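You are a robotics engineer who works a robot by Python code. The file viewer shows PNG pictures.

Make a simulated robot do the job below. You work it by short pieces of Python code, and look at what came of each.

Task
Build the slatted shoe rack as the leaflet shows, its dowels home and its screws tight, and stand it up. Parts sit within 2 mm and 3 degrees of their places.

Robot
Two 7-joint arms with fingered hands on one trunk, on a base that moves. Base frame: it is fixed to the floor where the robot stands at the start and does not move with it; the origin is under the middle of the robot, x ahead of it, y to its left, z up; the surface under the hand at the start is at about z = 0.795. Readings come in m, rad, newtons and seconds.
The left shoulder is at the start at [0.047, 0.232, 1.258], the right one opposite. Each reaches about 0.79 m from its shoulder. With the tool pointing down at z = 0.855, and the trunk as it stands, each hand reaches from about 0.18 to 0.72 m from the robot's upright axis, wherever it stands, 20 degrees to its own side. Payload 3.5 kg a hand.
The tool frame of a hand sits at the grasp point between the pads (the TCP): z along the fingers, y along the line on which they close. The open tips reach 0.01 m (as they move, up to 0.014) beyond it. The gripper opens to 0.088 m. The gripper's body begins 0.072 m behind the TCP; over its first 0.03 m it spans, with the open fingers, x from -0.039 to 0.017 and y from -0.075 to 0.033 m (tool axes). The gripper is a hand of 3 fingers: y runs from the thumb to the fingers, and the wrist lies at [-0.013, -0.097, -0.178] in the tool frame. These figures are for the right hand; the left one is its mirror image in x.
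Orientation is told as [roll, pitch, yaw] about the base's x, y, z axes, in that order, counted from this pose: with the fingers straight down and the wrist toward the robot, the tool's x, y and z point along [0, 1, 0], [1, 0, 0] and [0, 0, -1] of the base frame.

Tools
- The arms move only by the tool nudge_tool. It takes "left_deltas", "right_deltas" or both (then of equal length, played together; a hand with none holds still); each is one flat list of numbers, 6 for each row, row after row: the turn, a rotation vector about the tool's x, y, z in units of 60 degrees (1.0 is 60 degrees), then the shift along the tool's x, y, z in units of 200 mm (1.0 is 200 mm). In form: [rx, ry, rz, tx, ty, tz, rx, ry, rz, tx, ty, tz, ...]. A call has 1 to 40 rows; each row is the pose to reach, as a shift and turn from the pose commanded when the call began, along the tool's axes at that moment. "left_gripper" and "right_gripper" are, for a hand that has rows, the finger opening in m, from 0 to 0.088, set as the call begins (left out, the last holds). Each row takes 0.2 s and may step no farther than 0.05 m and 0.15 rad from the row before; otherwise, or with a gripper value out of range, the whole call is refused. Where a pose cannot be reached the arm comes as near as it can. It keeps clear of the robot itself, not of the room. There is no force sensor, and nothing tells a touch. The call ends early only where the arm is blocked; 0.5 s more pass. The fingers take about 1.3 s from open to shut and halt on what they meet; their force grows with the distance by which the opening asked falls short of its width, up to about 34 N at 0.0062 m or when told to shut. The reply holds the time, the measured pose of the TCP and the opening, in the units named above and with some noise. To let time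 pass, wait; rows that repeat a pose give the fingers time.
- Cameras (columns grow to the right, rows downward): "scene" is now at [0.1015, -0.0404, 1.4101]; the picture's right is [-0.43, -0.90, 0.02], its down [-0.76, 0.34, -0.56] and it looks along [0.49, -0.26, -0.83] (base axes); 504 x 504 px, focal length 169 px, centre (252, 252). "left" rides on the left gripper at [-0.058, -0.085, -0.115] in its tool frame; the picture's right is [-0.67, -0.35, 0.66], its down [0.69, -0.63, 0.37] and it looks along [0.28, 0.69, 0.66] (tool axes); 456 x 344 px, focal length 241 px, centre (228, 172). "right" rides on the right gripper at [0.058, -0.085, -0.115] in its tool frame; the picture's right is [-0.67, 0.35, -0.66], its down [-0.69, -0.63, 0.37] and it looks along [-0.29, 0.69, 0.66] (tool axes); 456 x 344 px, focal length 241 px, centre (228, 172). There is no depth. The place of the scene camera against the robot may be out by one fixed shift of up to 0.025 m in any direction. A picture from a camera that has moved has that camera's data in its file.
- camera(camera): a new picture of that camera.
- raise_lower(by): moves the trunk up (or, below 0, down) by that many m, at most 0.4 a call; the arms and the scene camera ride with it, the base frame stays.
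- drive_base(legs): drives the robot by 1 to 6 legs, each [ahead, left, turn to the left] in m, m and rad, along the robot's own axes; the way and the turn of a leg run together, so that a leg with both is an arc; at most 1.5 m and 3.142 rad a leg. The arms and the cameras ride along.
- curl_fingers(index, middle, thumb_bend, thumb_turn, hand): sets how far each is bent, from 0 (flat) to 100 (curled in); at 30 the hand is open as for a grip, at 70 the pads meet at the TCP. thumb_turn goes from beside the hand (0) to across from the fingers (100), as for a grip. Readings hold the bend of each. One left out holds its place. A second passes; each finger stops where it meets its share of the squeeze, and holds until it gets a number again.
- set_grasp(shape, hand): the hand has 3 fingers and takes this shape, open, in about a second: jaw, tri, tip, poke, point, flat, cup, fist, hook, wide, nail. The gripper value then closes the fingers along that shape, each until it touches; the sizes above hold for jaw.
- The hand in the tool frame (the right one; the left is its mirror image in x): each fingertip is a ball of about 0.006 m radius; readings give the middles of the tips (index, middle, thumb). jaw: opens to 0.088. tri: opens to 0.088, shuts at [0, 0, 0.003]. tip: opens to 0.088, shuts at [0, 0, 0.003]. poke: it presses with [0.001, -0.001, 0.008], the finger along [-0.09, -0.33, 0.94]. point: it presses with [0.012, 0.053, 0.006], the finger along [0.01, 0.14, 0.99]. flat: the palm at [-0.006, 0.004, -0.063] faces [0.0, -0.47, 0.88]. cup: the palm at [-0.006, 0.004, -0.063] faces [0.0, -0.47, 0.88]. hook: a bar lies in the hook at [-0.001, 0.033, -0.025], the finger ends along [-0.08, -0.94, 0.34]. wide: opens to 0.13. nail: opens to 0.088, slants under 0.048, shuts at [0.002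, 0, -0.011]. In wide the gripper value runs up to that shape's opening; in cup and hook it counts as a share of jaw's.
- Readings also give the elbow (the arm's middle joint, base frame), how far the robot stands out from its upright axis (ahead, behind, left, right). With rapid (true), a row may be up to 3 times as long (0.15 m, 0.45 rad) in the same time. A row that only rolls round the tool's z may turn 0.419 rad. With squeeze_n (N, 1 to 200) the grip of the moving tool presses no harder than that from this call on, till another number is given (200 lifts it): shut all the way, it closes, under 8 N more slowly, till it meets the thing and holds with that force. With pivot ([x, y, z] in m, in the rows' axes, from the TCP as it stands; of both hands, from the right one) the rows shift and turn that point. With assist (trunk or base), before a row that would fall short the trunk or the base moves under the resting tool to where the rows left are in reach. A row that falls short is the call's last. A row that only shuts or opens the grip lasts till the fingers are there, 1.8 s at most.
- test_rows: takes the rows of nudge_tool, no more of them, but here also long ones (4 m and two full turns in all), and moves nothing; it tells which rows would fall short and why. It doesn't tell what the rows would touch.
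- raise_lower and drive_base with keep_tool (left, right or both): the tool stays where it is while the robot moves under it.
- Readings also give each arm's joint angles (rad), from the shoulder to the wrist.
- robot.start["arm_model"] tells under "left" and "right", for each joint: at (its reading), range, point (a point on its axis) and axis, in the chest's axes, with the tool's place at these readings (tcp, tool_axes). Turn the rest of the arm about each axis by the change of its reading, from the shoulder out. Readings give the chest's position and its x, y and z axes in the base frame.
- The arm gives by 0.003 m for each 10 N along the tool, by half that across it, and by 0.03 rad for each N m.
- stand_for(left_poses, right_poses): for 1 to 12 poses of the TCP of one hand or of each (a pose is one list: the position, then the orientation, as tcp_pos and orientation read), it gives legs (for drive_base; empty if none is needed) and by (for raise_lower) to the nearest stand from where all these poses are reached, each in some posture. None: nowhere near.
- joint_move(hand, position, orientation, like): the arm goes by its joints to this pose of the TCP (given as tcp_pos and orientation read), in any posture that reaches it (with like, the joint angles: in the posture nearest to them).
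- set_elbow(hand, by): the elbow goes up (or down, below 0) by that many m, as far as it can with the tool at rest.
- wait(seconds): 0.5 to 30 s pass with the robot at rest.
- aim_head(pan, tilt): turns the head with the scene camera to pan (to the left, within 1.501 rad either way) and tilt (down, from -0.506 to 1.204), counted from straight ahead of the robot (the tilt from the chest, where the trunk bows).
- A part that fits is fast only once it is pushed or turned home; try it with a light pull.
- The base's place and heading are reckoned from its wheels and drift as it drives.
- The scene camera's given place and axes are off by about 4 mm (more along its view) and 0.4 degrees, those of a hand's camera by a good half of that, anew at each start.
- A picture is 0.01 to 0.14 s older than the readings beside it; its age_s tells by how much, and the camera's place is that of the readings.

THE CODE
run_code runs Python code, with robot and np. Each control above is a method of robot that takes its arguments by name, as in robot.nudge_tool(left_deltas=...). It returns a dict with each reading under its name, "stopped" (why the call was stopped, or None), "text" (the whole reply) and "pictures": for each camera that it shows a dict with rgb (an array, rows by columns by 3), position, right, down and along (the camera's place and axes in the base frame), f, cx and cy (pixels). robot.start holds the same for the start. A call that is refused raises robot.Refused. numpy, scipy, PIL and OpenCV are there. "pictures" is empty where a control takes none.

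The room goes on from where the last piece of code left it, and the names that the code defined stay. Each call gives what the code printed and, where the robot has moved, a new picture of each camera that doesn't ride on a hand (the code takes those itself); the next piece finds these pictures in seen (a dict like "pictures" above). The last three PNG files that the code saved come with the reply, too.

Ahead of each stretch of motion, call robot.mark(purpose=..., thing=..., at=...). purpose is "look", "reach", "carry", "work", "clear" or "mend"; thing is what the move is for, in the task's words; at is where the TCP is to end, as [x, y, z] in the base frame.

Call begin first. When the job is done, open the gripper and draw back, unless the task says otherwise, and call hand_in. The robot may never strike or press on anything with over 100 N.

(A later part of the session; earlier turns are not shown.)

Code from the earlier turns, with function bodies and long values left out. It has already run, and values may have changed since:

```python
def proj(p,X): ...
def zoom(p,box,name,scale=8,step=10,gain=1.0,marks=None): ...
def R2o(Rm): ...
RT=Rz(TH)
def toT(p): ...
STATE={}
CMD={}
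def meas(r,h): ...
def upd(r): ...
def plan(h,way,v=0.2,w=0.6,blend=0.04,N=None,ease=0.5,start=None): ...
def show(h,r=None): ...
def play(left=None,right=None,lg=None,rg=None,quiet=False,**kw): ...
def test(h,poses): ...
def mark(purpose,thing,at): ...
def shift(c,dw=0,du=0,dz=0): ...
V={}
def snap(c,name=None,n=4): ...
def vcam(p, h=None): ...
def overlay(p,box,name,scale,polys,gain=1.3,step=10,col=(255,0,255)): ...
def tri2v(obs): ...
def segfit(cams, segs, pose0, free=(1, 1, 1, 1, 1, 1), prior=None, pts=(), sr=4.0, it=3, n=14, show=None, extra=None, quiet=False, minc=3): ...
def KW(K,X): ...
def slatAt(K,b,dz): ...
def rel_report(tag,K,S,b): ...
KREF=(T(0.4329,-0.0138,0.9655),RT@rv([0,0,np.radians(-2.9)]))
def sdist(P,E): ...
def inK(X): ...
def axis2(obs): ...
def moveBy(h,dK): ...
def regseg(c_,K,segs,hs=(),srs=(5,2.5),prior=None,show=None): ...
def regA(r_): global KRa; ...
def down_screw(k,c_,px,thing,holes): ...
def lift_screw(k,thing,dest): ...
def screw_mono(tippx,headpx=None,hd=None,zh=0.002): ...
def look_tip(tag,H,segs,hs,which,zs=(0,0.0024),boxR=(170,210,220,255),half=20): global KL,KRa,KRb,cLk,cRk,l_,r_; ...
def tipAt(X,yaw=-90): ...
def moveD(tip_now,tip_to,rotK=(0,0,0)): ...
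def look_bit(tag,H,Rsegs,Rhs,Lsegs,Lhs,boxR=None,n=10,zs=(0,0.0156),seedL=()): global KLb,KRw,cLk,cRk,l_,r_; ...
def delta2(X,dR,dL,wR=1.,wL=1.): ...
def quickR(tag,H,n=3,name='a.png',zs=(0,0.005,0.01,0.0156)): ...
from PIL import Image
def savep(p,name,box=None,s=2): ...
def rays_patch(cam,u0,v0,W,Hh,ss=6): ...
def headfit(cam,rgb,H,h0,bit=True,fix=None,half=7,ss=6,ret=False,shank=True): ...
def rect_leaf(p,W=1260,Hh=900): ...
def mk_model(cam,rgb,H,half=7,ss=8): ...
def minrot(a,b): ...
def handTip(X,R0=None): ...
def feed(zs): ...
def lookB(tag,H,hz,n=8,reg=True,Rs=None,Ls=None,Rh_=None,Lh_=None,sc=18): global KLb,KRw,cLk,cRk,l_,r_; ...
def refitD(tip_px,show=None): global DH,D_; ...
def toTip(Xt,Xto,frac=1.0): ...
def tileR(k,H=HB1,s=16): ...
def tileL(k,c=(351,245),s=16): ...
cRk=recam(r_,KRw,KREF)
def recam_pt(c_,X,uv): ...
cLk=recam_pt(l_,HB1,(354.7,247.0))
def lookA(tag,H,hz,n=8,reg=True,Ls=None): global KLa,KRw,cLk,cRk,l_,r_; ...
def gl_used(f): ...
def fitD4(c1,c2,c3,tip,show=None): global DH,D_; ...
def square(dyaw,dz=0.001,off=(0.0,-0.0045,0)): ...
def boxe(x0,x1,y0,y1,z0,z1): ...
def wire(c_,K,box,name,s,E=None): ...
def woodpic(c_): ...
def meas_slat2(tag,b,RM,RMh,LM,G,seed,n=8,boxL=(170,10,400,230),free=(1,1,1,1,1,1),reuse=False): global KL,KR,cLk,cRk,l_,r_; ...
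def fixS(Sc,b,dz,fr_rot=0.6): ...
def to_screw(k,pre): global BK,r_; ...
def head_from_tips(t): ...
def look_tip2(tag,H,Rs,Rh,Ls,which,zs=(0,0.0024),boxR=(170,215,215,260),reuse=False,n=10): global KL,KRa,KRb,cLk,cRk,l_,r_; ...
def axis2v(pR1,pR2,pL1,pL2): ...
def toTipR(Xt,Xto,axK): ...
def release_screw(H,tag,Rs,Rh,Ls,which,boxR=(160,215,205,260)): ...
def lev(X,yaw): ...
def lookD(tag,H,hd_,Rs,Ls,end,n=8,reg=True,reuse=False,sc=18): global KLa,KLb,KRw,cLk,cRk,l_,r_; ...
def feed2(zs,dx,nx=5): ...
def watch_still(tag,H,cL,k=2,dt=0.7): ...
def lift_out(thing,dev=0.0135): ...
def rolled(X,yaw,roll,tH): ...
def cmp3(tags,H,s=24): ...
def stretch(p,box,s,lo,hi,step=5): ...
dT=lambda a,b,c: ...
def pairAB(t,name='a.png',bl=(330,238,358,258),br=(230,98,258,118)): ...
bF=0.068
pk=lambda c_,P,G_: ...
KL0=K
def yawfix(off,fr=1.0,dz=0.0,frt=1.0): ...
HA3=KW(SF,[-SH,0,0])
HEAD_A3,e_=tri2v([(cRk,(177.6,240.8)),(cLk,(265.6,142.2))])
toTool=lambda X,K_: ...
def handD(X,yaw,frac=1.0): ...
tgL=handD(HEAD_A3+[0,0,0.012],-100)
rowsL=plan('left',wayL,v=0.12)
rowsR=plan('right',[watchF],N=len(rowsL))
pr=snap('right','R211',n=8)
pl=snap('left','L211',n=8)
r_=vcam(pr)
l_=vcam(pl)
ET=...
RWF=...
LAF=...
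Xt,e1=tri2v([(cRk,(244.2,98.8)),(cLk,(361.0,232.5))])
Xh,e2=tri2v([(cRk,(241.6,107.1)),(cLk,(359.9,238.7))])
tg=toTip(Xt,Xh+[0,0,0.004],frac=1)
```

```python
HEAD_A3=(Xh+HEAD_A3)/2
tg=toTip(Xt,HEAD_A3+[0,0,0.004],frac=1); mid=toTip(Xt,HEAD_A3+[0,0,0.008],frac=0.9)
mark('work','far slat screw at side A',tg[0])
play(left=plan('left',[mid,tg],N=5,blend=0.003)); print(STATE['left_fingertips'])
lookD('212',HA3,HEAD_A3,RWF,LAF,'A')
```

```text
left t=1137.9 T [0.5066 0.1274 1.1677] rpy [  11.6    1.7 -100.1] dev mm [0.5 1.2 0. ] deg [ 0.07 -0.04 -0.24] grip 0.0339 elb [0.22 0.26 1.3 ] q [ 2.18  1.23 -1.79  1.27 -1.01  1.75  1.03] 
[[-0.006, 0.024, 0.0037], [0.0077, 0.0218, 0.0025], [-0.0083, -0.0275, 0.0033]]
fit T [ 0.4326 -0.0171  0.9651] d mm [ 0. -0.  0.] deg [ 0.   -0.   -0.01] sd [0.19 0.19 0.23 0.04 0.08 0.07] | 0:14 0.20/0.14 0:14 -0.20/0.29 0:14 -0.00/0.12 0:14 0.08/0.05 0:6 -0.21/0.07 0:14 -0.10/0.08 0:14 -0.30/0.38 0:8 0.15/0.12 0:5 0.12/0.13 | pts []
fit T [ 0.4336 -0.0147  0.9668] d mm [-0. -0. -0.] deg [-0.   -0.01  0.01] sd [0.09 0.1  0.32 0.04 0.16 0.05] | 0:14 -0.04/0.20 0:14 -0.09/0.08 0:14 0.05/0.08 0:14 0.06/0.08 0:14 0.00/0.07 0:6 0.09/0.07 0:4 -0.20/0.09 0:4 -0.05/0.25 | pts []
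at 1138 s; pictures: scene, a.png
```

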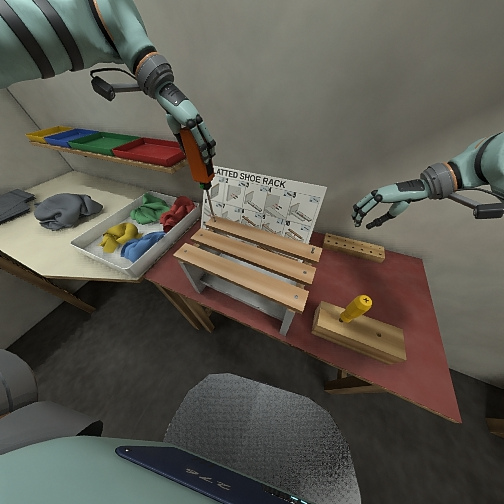

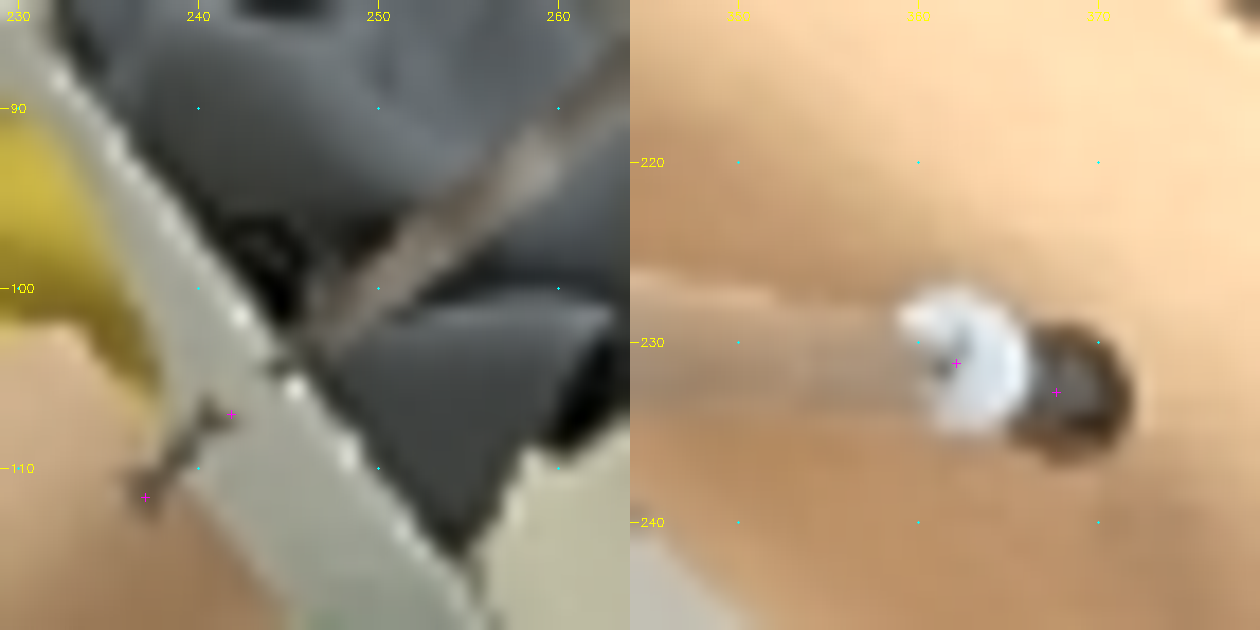

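```python
Xt,e1=tri2v([(cRk,(243.4,105.0)),(cLk,(361.6,232.0))]); Xh,e2=tri2v([(cRk,(241.1,107.2)),(cLk,(362.3,231.0))])
print(toT(Xt),e1,toT(Xh),e2,(RT.T@(Xh-Xt))*1e3)
print(proj(cLk,[Xh,Xh+[0,0,0.003],Xh+dT(0.003,0,0),Xh+dT(0,0.003,0)]).round(1)); print(proj(cRk,[Xh,Xh+[0,0,0.003],Xh+dT(0.003,0,0),Xh+dT(0,0.003,0)]).round(1))
def pairAB(t,name='a.png',bl=(346,221,374,241),br=(230,96,258,116),lo=(30,30),hi=(170,200)):
    a=stretch(V['L'+t],bl,26,lo[0],hi[0]); b=stretch(V['R'+t],br,26,lo[1],hi[1]); Image.fromarray(np.hstack([a,b])).save(name)
pairAB('212')
```

```text
[0.5063 0.1326 0.9989] [[0.2, 0.2], [0.3, -0.4]] [0.5066 0.1305 0.9927] [[0.1, 0.1], [0.2, -0.2]] [ 0.3041 -2.1256 -6.2343]
[[362.5 230.8]
 [361.3 230.6]
 [360.7 233. ]
 [365.  232.7]]
[[241.2 107.3]
 [242.3 106.4]
 [242.1 108.4]
 [241.5 107.1]]
at 1138 s; pictures: a.png
```

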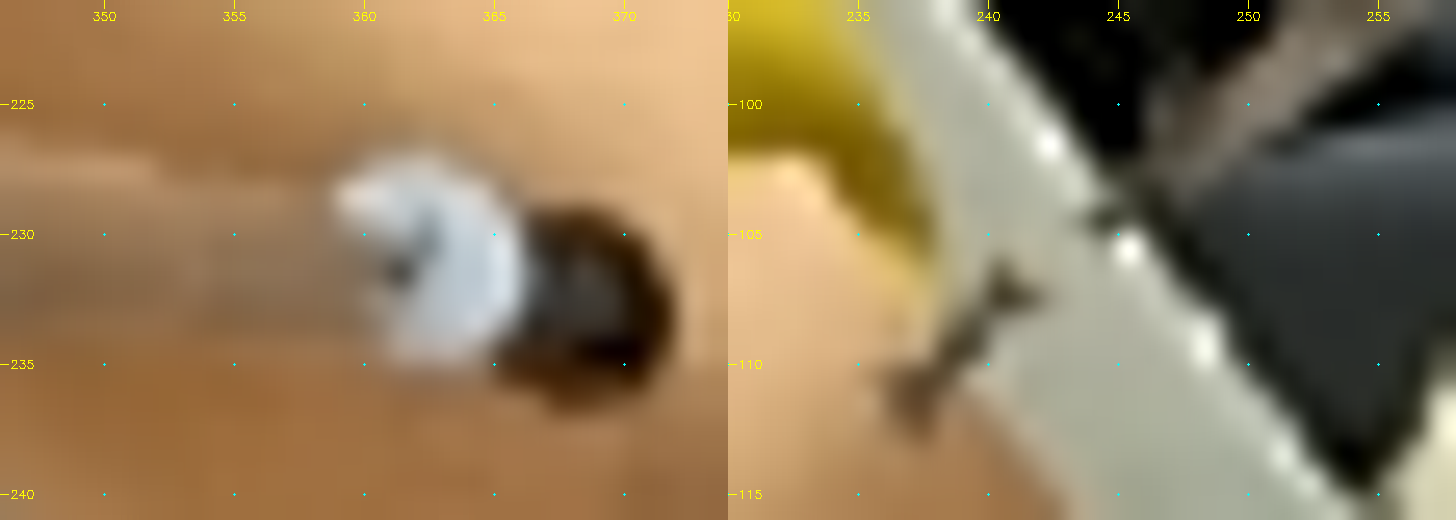

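```python
p_,R_=CMD['left']
play(left=[(p_+dT(0,-0.001,-0.0012),R_),(p_+dT(0,-0.0016,-0.003),R_),(p_+dT(0,-0.0016,-0.0043),R_)])
lookD('213',HA3,HEAD_A3,RWF,LAF,'A',n=8); pairAB('213')
```

```text
left t=1138.7 T [0.5063 0.1246 1.164 ] rpy [  11.6    1.7 -100.1] dev mm [ 0.2 -0.1  0.6] deg [ 0.07 -0.04 -0.24] grip 0.0339 elb [0.21 0.27 1.3 ] q [ 2.18  1.23 -1.79  1.28 -1.01  1.74  1.04] 
fit T [ 0.4324 -0.017   0.9651] d mm [ 0. -0.  0.] deg [ 0. -0. -0.] sd [0.19 0.19 0.22 0.04 0.07 0.07] | 0:14 0.20/0.13 0:14 -0.20/0.26 0:14 -0.00/0.12 0:14 0.11/0.05 0:6 -0.20/0.05 0:14 -0.10/0.06 0:14 -0.27/0.36 0:8 0.16/0.14 0:5 0.11/0.13 | pts []
fit T [ 0.4332 -0.0133  0.9665] d mm [0.  0.  0.1] deg [-0.02 -0.05 -0.01] sd [0.09 0.1  0.32 0.04 0.18 0.05] | 0:14 -0.02/0.08 0:14 0.01/0.13 0:12 -0.14/0.05 0:14 -0.00/0.16 0:14 0.00/0.07 0:6 -0.09/0.08 0:4 1.43/0.11 0:3 1.16/1.11 | pts []
at 1139 s; pictures: scene, a.png
```

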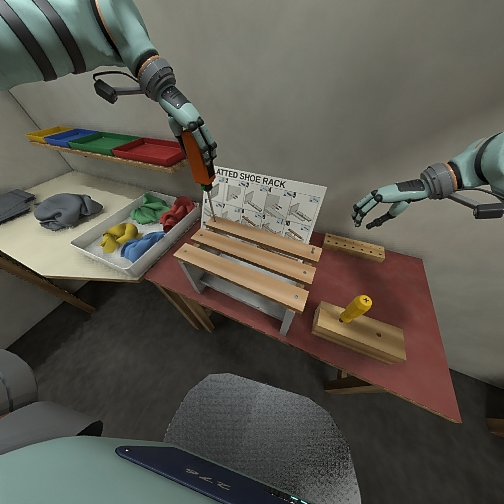

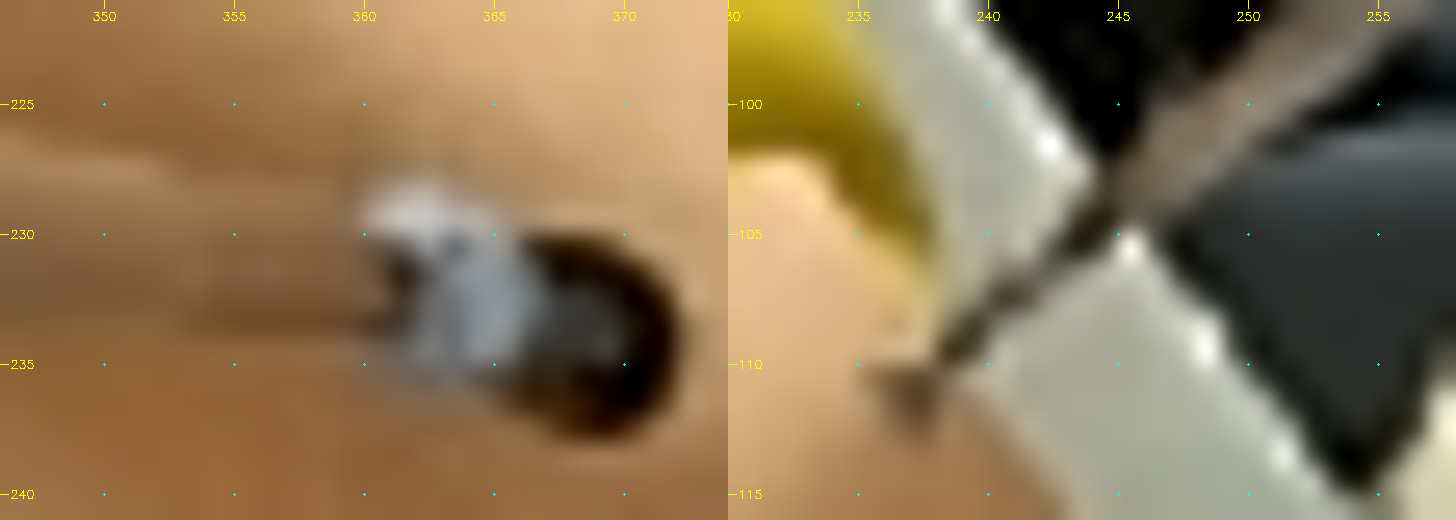

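```python
p_,R_=CMD['left']
play(left=[(p_+dT(0,0.0001,-0.0013),R_),(p_+dT(0,0.0002,-0.0028),R_),(p_+dT(0,0.0002,-0.0042),R_)]); print(STATE['left_fingertips'])
LAF=LAF[:6]
lookD('214',HA3,HEAD_A3,RWF,LAF,'A',n=6); pairAB('214')
```

```text
left t=1139.5 T [0.5066 0.1245 1.1618] rpy [  11.6    1.8 -100.1] dev mm [ 0.5 -0.4  2.6] deg [ 0.17 -0.12 -0.24] grip 0.0342 elb [0.21 0.27 1.3 ] q [ 2.17  1.24 -1.79  1.29 -1.01  1.73  1.05] 
[[-0.006, 0.024, 0.0037], [0.0077, 0.0218, 0.0025], [-0.0083, -0.0275, 0.0033]]
fit T [ 0.4317 -0.0159  0.966 ] d mm [-0.   0.  -0.1] deg [-0.01  0.    0.01] sd [0.18 0.19 0.22 0.04 0.07 0.07] | 0:14 0.19/0.14 0:14 -0.31/0.22 0:14 -0.01/0.10 0:14 0.10/0.07 0:6 -0.19/0.05 0:14 -0.11/0.07 0:14 -0.26/0.41 0:8 0.10/0.11 0:5 0.18/0.10 | pts []
fit T [ 0.4352 -0.013   0.9664] d mm [0. 0. 0.] deg [-0.   -0.01  0.02] sd [0.09 0.09 0.31 0.04 0.17 0.05] | 0:14 -0.09/0.21 0:14 0.08/0.16 0:12 0.01/0.04 0:14 -0.05/0.15 0:14 0.01/0.08 0:6 -0.10/0.05 | pts []
at 1140 s; pictures: scene, a.png
```

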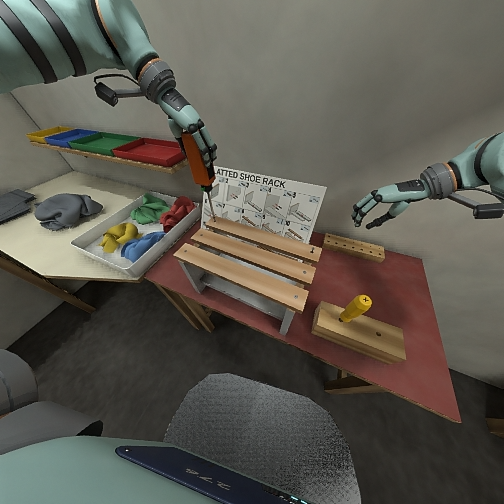

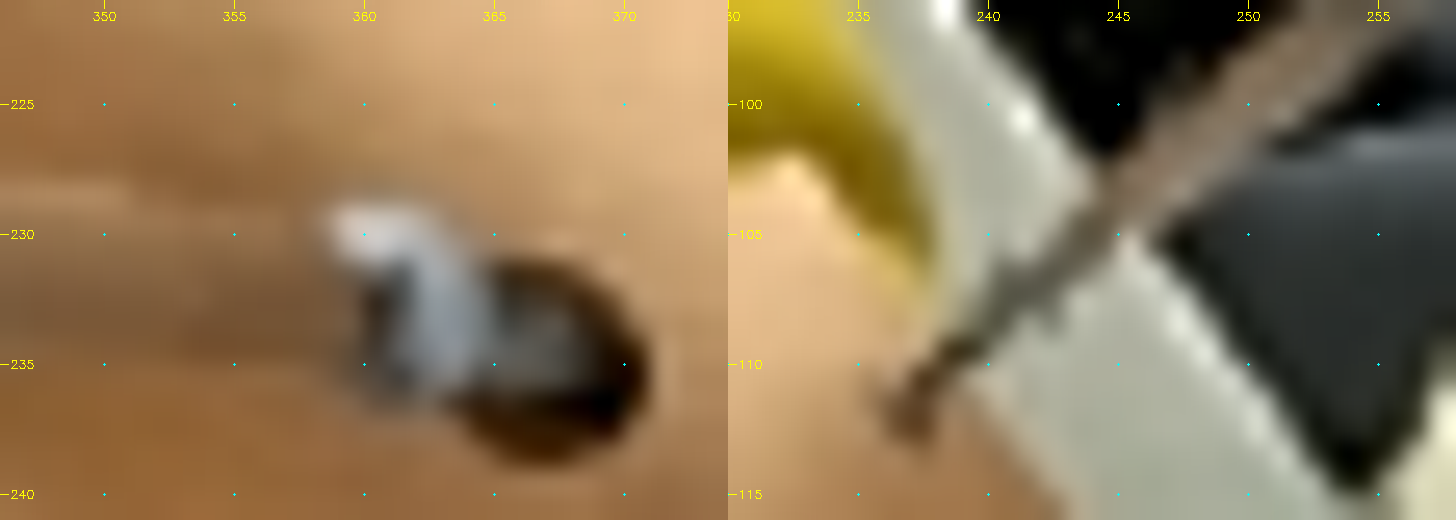

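```python
refitD((361.2,233.2),show=((200,150,400,320),'b.png',5))
tg=square(12,dz=0.002); print(toT(tg[0]),np.degrees(R2o(RT.T@tg[1])),toT(CMD['left'][0]),toT(meas(STATE,'left')[0]))
rowsL=plan('left',[tg],N=5); test('left',rowsL)
```

```text
fit T [0.5091 0.127  1.2148] d mm [ 0. -0. -0.] deg [ 0.01  0.   -0.01] sd [0.25 0.46 0.54 0.13 0.11 0.27] | 0:1 -0.05/0.00 0:6 0.04/0.15 0:10 -0.01/0.16 1:10 0.05/0.85 | pts [[-0.1, 0.1]]
top in tool [ 0.0127 -0.0045 -0.0514] axis in tool [-0.201  0.021  0.979] twist 12.2 axis T [-0.002 -0.008  1.   ] tip T [0.5096 0.1288 0.9913] px [361.1 233.3]
[0.5098 0.1243 1.1612] [  0.       0.     -88.0337] [0.5061 0.1248 1.1592] [0.5066 0.1245 1.1618]
every row is in reach
left fingertips at the last pose, as now bent (base frame): [[0.512, -0.051, 1.157], [0.526, -0.052, 1.158], [0.523, -0.002, 1.158]]
at 1140 s; pictures: scene, b.png
```

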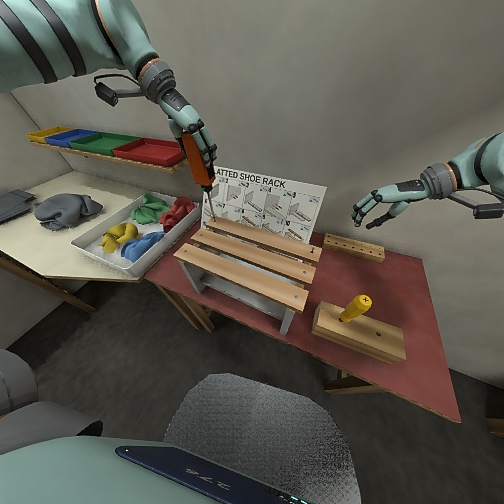

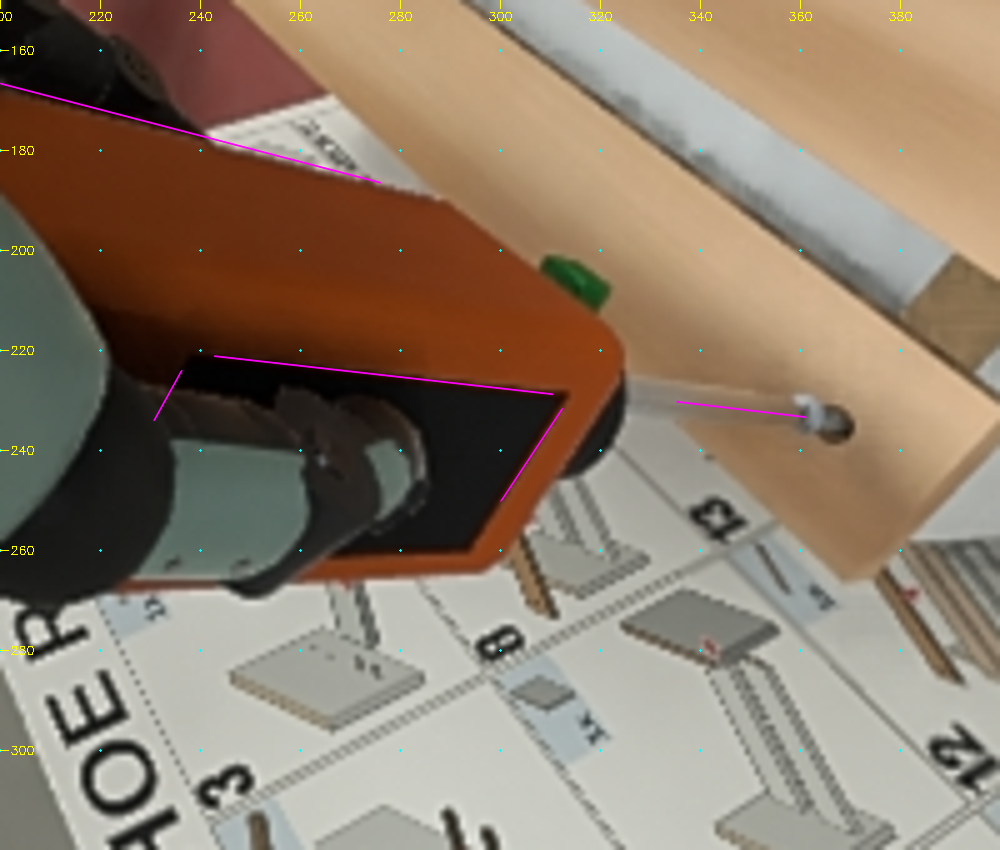

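```python
c0_=shift(CMD['left'],dz=0.0018)
play(left=[c0_,c0_]+plan('left',[tg],N=6,start=c0_),squeeze_n=2.5); print(STATE['left_fingertips'])
lookD('215',HA3,HEAD_A3,RWF,LAF,'A',n=5); zoom(l_,(200,150,400,320),'b.png',scale=5,gain=1.5)
```

```text
left t=1141.4 T [0.5083 0.1246 1.1614] rpy [  0.1   0.1 -88. ] dev mm [-1.5  0.3  0.2] deg [ 0.06 -0.11  0.01] grip 0.0359 elb [0.23 0.25 1.3 ] q [ 2.17  1.17 -1.83  1.17 -1.    1.81  1.25] 
[[-0.0073, 0.023, 0.0031], [0.0073, 0.0218, 0.0033], [-0.0014, -0.0291, 0.0026]]
fit T [ 0.4316 -0.016   0.9663] d mm [-0.  0. -0.] deg [-0.   -0.01 -0.01] sd [0.19 0.19 0.23 0.04 0.07 0.07] | 0:14 0.19/0.12 0:14 -0.21/0.23 0:14 0.01/0.11 0:14 0.10/0.07 0:6 -0.21/0.05 0:14 -0.11/0.07 0:14 -0.26/0.37 0:8 0.10/0.13 0:5 0.18/0.15 | pts []
fit T [ 0.4326 -0.0126  0.9656] d mm [-0.  0. -0.] deg [ 0.01 -0.02 -0.  ] sd [0.09 0.08 0.3  0.04 0.17 0.05] | 0:14 -0.10/0.12 0:14 0.00/0.11 0:14 0.00/0.07 0:14 0.10/0.10 0:14 0.00/0.05 0:6 0.02/0.00 | pts []
at 1141 s; pictures: scene, a.png, b.png
```

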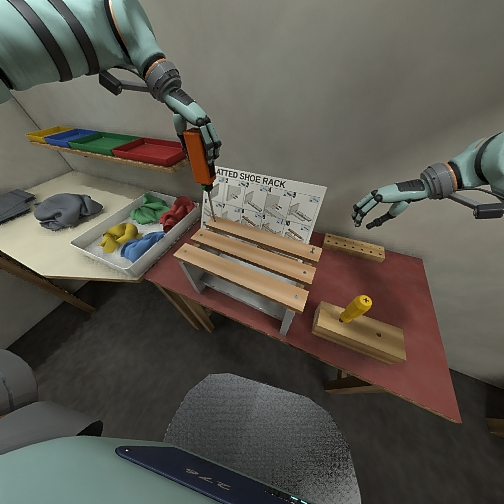

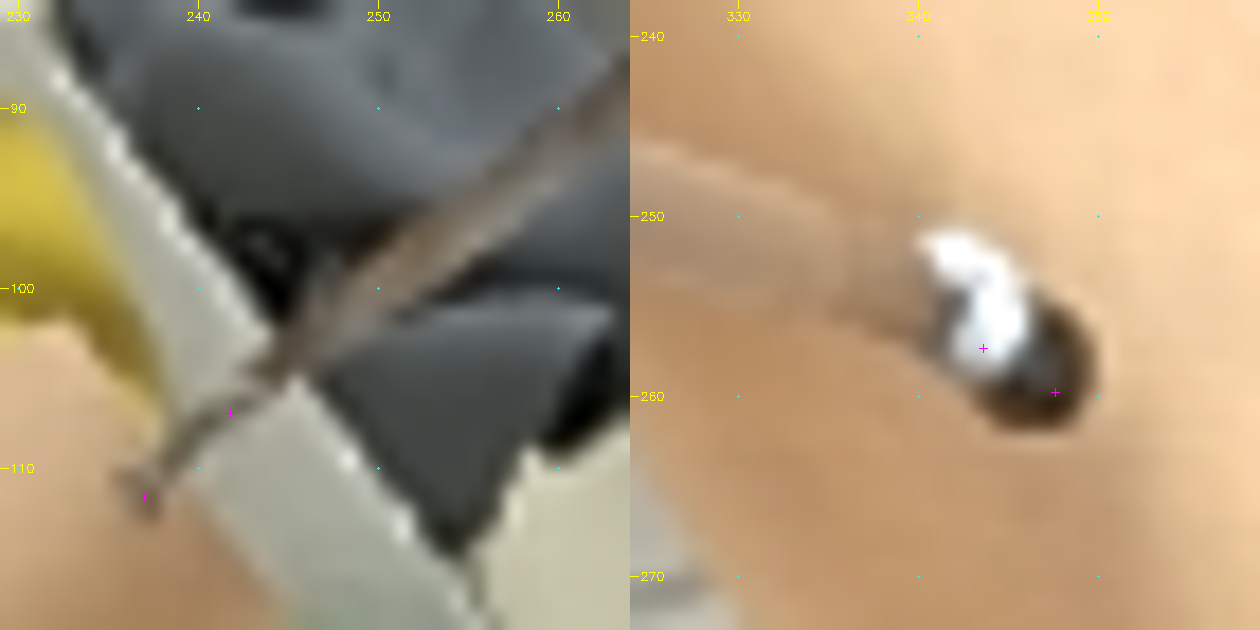

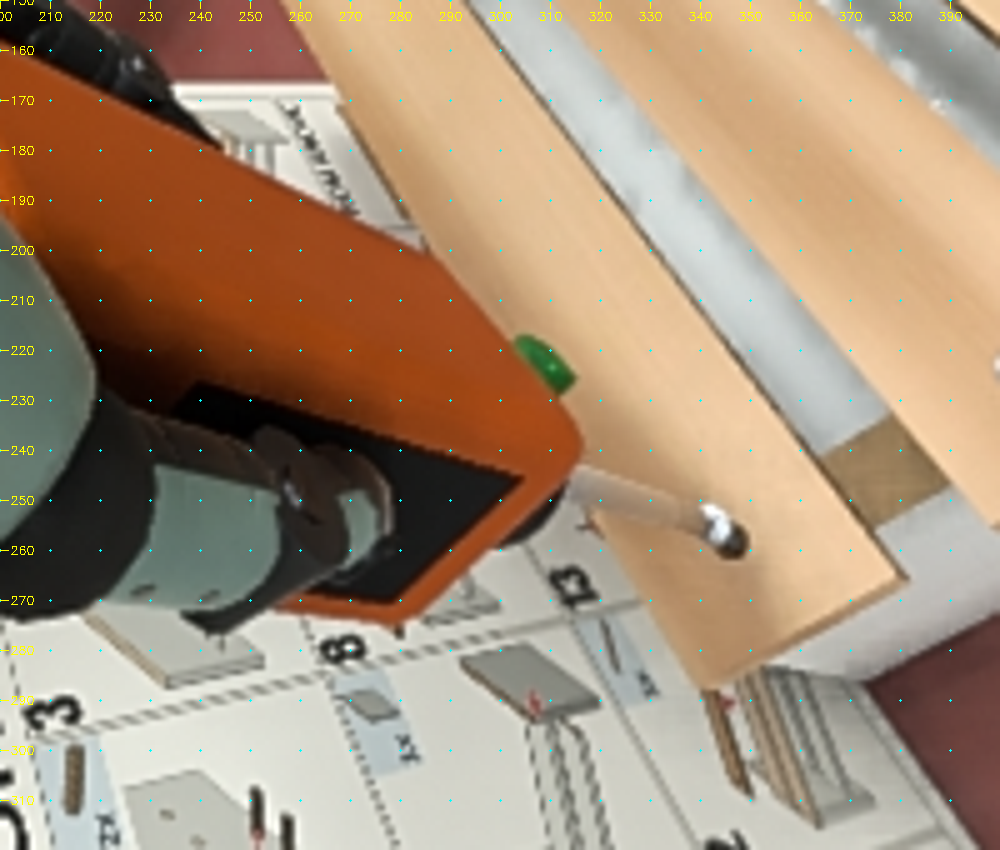

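```python
zs=[0,0.002,0.004,0.0058]+[0.0058+0.00026*i for i in range(1,19)]
mark('work','far slat screw at side A',moveBy('left',[0,0,-zs[-1]])[0])
play(left=feed(zs),squeeze_n=15); print(STATE['left_fingertips'])
lookD('216',HA3,HEAD_A3,RWF,LAF,'A',n=3,reg=False)
```

```text
left t=1145.9 T [0.5099 0.1235 1.1573] rpy [  0.5  -0.1 -87.8] dev mm [ 0.1 -0.9  6.6] deg [-0.1  -0.46  0.24] grip 0.0348 elb [0.23 0.25 1.3 ] q [ 2.16  1.17 -1.83  1.18 -0.99  1.79  1.25] 
[[-0.0052, 0.0228, 0.0031], [0.0087, 0.0181, 0.0021], [-0.0143, -0.0252, 0.0021]]
at 1148 s; pictures: scene, a.png
```

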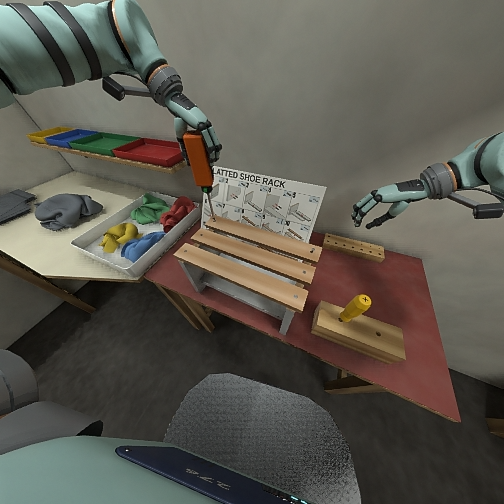

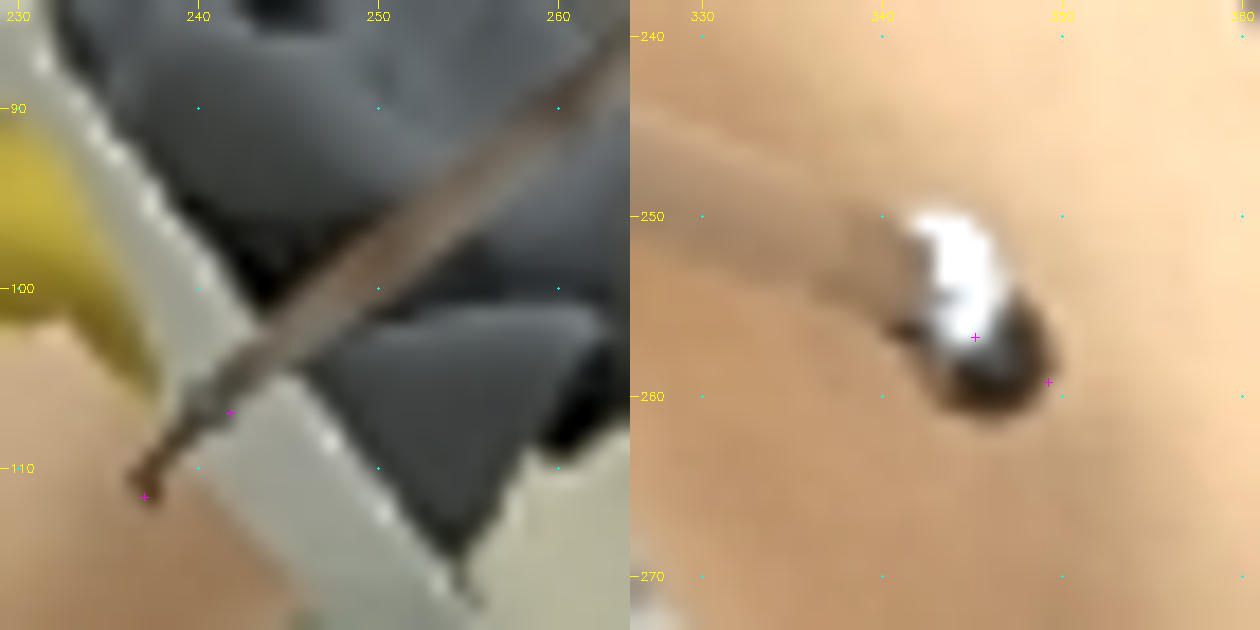

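```python
LAF=[([-0.024,-0.1,0.014],[-0.024,0.13,0.014]),([0.024,-0.12,0.014],[0.024,0.13,0.014]),([-0.044,-0.05,0.014],[-0.044,0.13,0.014]),([0.03,0.158,-0.17],[0.09,0.158,-0.17]),([-0.02,-0.17,0.014],[0.02,-0.17,0.014],6),([0.027,0.14,0],[0.041,0.14,0],4),([-0.041,0.14,0],[-0.027,0.14,0],4),([0.027,0.158,0],[0.041,0.158,0],4)]
lookD('217',HA3,HEAD_A3,RWF,LAF,'A',n=4); r=robot.camera(camera='scene'); upd(r); show('left'); print(STATE['left_fingertips'])
overlay(cLk,(200,100,456,344),'b.png',5,pk(cLk,KREF,LAF+boxe(0.044,0.092,-0.17,0.17,0.014,0.014)),step=50)
```

```text
fit T [ 0.4321 -0.016   0.9662] d mm [0. 0. 0.] deg [ 0.  0. -0.] sd [0.18 0.18 0.21 0.04 0.07 0.07] | 0:14 0.20/0.12 0:14 -0.10/0.26 0:14 -0.01/0.10 0:14 0.10/0.06 0:6 -0.15/0.05 0:14 -0.10/0.07 0:14 -0.19/0.42 0:8 0.15/0.12 0:5 0.10/0.06 | pts []
fit T [ 0.4351 -0.015   0.968 ] d mm [ 0.  -0.   0.1] deg [ 0.02 -0.01 -0.  ] sd [0.09 0.11 0.33 0.04 0.17 0.05] | 0:14 -0.19/0.13 0:14 -0.05/0.15 0:14 0.16/0.05 0:14 -0.08/0.05 0:6 0.14/0.07 0:4 -0.11/0.04 0:4 0.09/0.13 0:4 0.09/0.04 | pts []
left t=1145.9 T [0.5099 0.1235 1.1573] rpy [  0.5  -0.1 -87.8] dev mm [ 0.1 -0.9  6.6] deg [-0.1  -0.46  0.24] grip 0.0348 elb [0.23 0.25 1.3 ] q [ 2.16  1.17 -1.83  1.18 -0.99  1.79  1.25] 
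[[-0.0052, 0.0228, 0.0031], [0.0087, 0.0181, 0.0021], [-0.0143, -0.0252, 0.0021]]
at 1155 s; pictures: a.png, b.png
```

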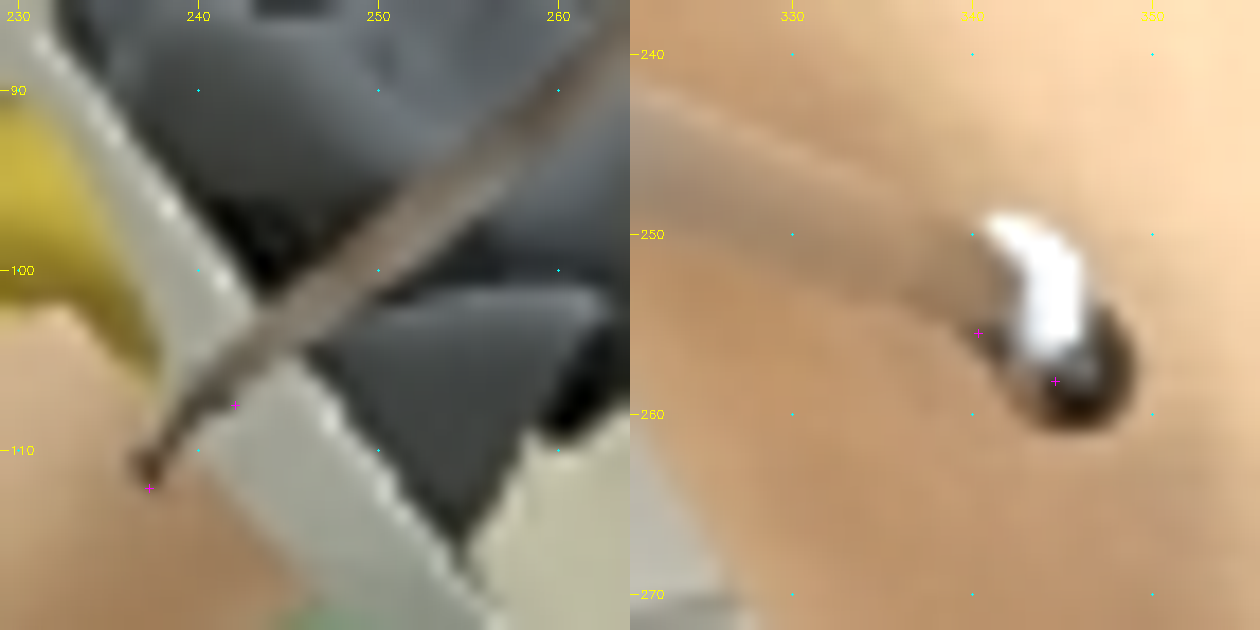

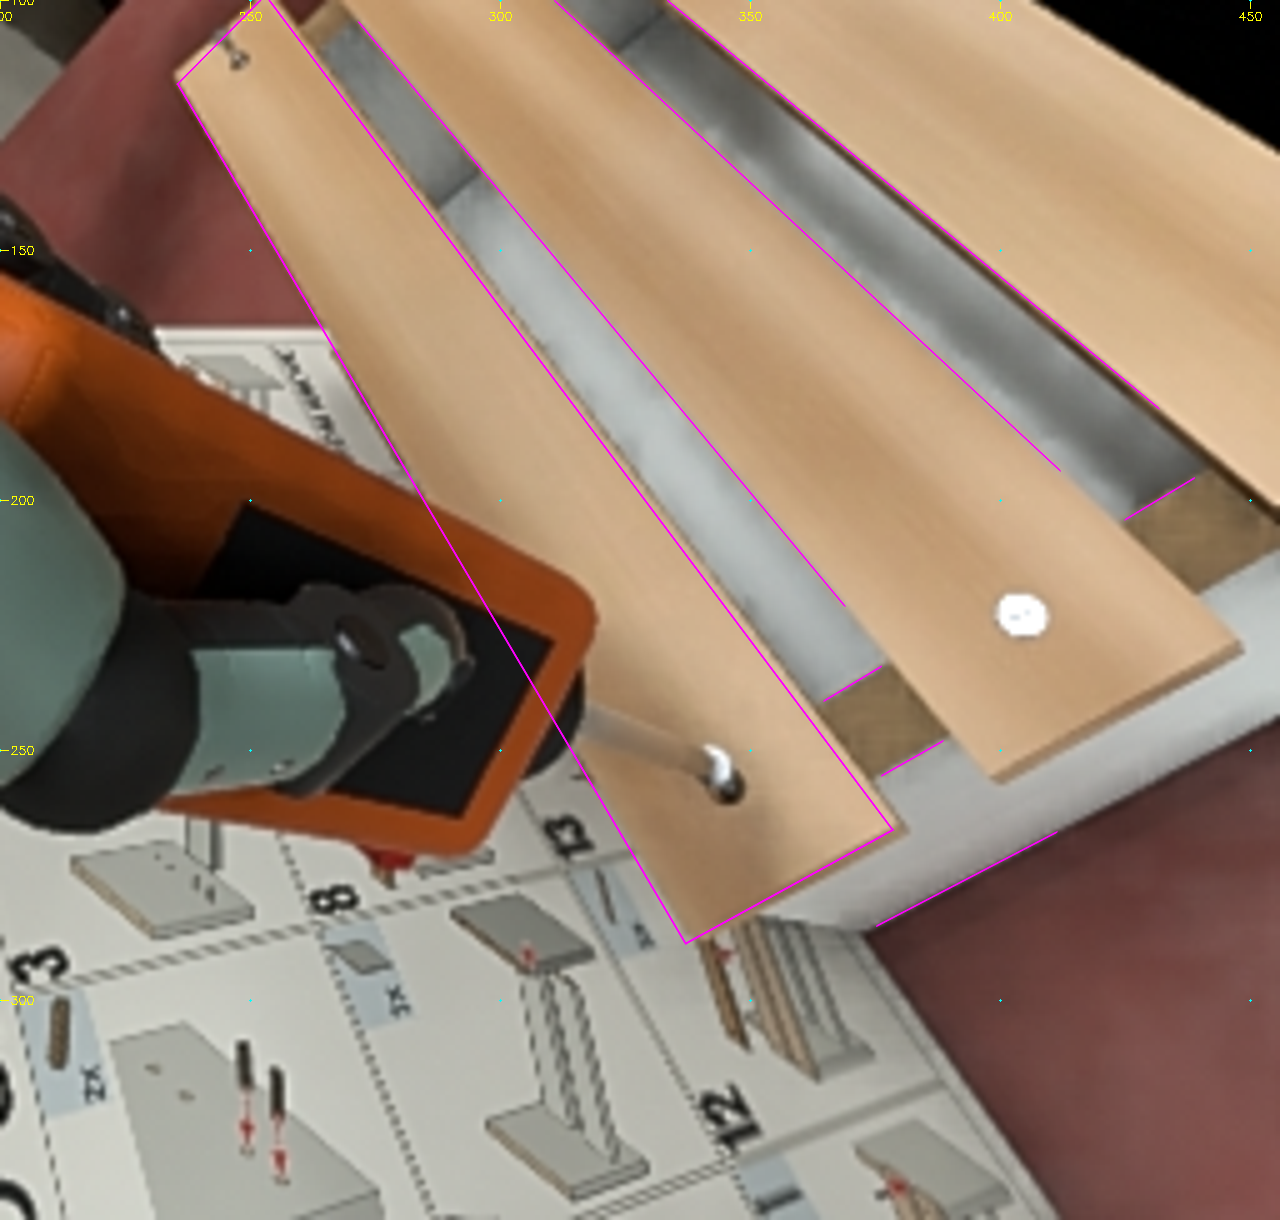

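```python
Xh,e1=tri2v([(cRk,(240.0,106.7)),(cLk,(342.4,252.6))]); Xo,e2=tri2v([(cRk,(237.2,111.1)),(cLk,(345.3,257.3))])
P0=KW(KREF,[bF,0.149,0]); print('head',(KREF[1].T@(Xh-P0))*1e3,e1,'hole',(KREF[1].T@(Xo-P0))*1e3,e2)
SE2=[([-0.12,-0.024,0],[0.12,-0.024,0]),([0.0,0.024,0],[0.15,0.024,0]),([-0.165,0.024,0],[-0.135,0.024,0],5)]
S=segfit([cLk],[SE2],slatAt(KREF,bF,0),free=(1,0,0,0,0,1),prior=[.003]*3+[.02]*3,sr=2.5); rel_report('far',KREF,S,bF)
rows=[[],[]]
for t,bl in (('183',(334,240,356,260)),('184',(334,240,356,260)),('185',(337,237,359,257)),('215',(333,245,355,265)),('217',(333,245,355,265))):
    rows[0].append(stretch(V['L'+t],bl,12,30,170)); rows[1].append(stretch(V['R'+t],(230,98,252,118),12,30,200))
Image.fromarray(np.vstack([np.hstack(r) for r in rows])).save('a.png')
```

```text
head [-4.9207 -2.6277 26.66  ] [[0.2, 0.1], [0.3, -0.2]] hole [-2.0943 -0.2867 15.2922] [[0.1, 0.1], [0.1, -0.1]]
fit T [ 0.4997 -0.0172  0.9795] d mm [-1.1  0.   0. ] deg [0.   0.   0.07] sd [0.12 0.06] | 0:14 0.31/0.49 0:14 -0.18/0.45 0:5 -0.24/0.37 | pts []
far A hole off (w,u,z) mm [-1.3  -0.06  0.  ] B [-0.93 -0.06  0.  ] roll deg 0.00
at 1155 s; pictures: a.png
```

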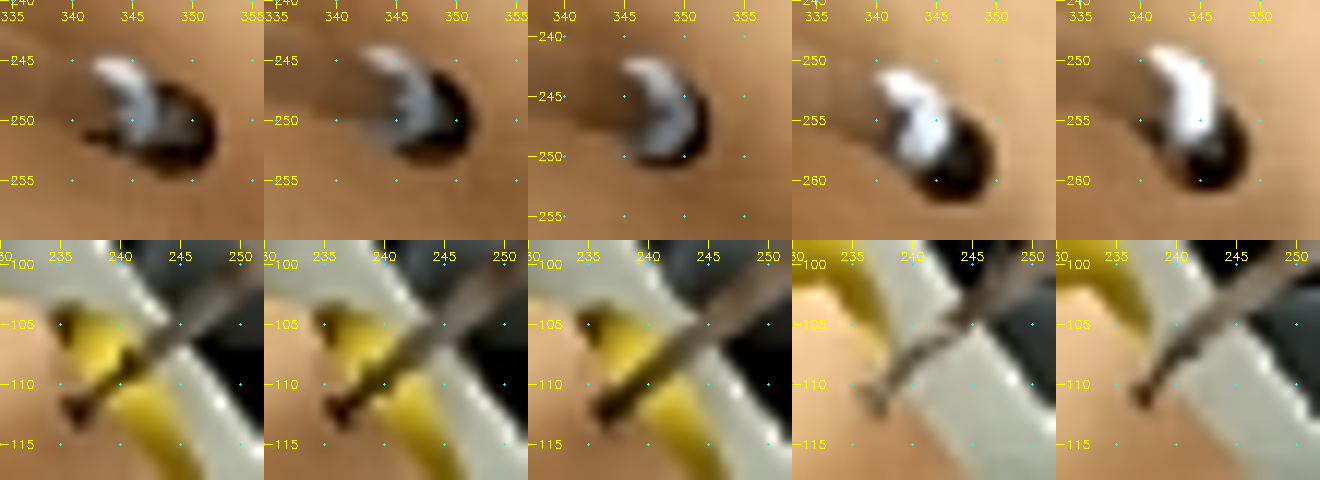

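```python
r=robot.wait(seconds=0.5); upd(r); show('left'); print(STATE['left_fingertips'])
ims=[]
for i in range(4):
    p=snap('left','L218_%d'%i,n=1); q=dict(p); ims.append(stretch(p,(335,245,353,263),16,60,255))
lookD('218',HA3,HEAD_A3,RWF,LAF,'A',n=3)
Image.fromarray(np.hstack(ims)).save('b.png')
```

```text
left t=1158.0 T [0.5093 0.1237 1.1552] rpy [  0.3   0.1 -87.9] dev mm [-0.5 -0.6  4.5] deg [ 0.12 -0.28  0.12] grip 0.0337 elb [0.23 0.26 1.3 ] q [ 2.16  1.17 -1.83  1.18 -0.99  1.78  1.25] 
[[-0.006, 0.025, 0.0024], [0.0085, 0.0178, 0.0027], [-0.0166, -0.0254, 0.0016]]
fit T [ 0.4321 -0.0162  0.9654] d mm [-0. -0.  0.] deg [0.01 0.   0.01] sd [0.17 0.18 0.21 0.04 0.07 0.06] | 0:14 0.20/0.12 0:14 -0.15/0.25 0:14 0.01/0.07 0:14 0.10/0.06 0:6 -0.10/0.04 0:14 -0.09/0.08 0:14 -0.19/0.37 0:8 0.12/0.09 0:5 0.10/0.06 | pts []
fit T [ 0.4341 -0.0143  0.9661] d mm [-0.  -0.  -0.1] deg [ 0.01 -0.01 -0.  ] sd [0.09 0.11 0.32 0.04 0.16 0.05] | 0:14 -0.10/0.13 0:14 -0.05/0.13 0:14 0.14/0.05 0:14 -0.00/0.05 0:6 0.11/0.06 0:4 -0.11/0.04 0:4 0.04/0.08 0:4 0.09/0.04 | pts []
at 1162 s; pictures: scene, a.png, b.png
```

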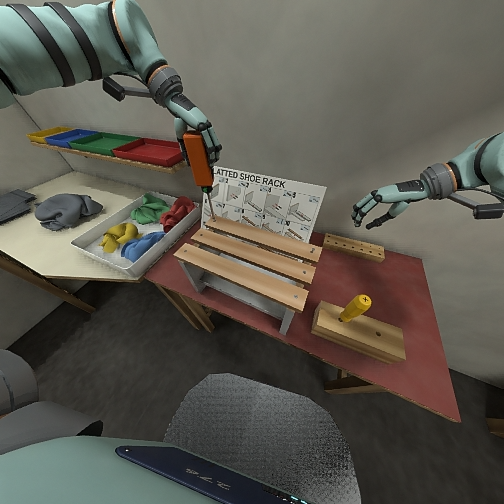

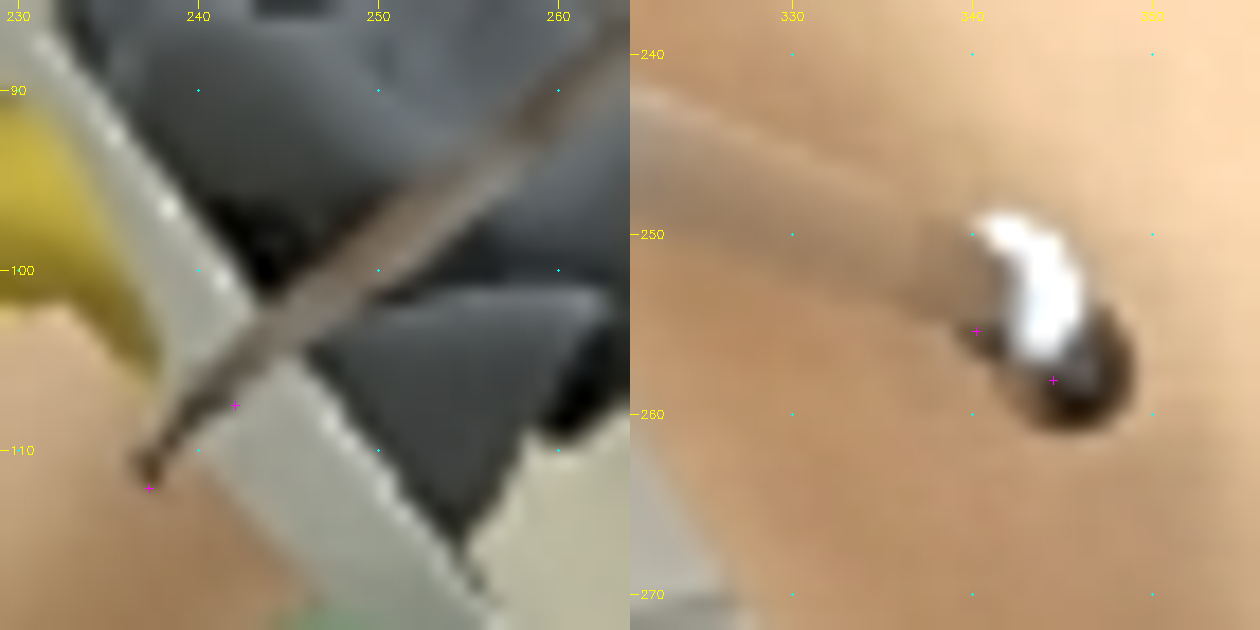

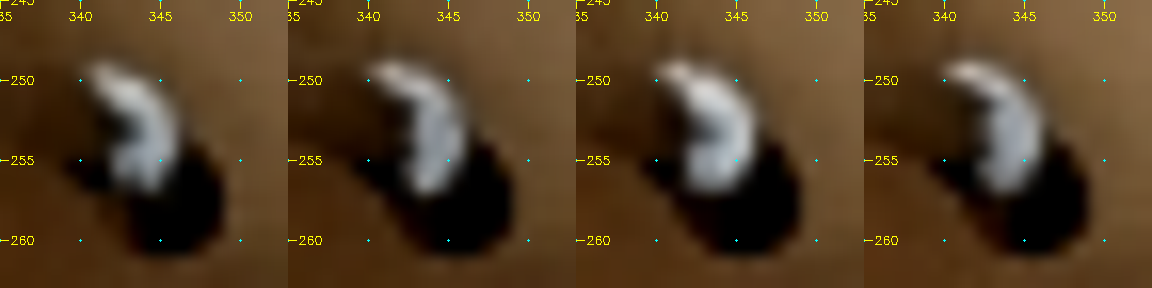

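```python
mark('mend','far slat screw at side A',moveBy('left',[0,0,0.006])[0])
play(left=feed([-0.002,-0.004,-0.0058,-0.0058])); print(STATE['left_fingertips'])
lookD('219',HA3,HEAD_A3,RWF,LAF,'A',n=5)
```

```text
left t=1163.7 T [0.5105 0.1252 1.1562] rpy [  0.3   0.  -88. ] dev mm [ 0.7  0.9 -0.3] deg [ 0.01 -0.29  0.07] grip 0.0333 elb [0.23 0.26 1.3 ] q [ 2.16  1.17 -1.83  1.18 -1.    1.79  1.25] 
[[-0.006, 0.025, 0.0024], [0.0085, 0.0178, 0.0027], [-0.0166, -0.0254, 0.0016]]
fit T [ 0.4326 -0.0161  0.9643] d mm [ 0.  0. -0.] deg [-0.    0.01  0.  ] sd [0.18 0.18 0.22 0.04 0.07 0.07] | 0:14 0.20/0.14 0:14 -0.31/0.20 0:14 -0.02/0.09 0:14 0.12/0.05 0:6 -0.18/0.06 0:14 -0.11/0.08 0:14 -0.24/0.37 0:8 0.10/0.13 0:5 0.20/0.08 | pts []
fit T [ 0.4346 -0.0143  0.9661] d mm [ 0. -0.  0.] deg [-0.    0.    0.01] sd [0.09 0.11 0.33 0.04 0.16 0.05] | 0:14 -0.10/0.11 0:14 -0.10/0.10 0:14 0.21/0.06 0:14 -0.05/0.07 0:6 0.14/0.05 0:4 -0.20/0.04 0:4 0.14/0.15 0:4 0.10/0.04 | pts []
at 1164 s; pictures: scene, a.png
```

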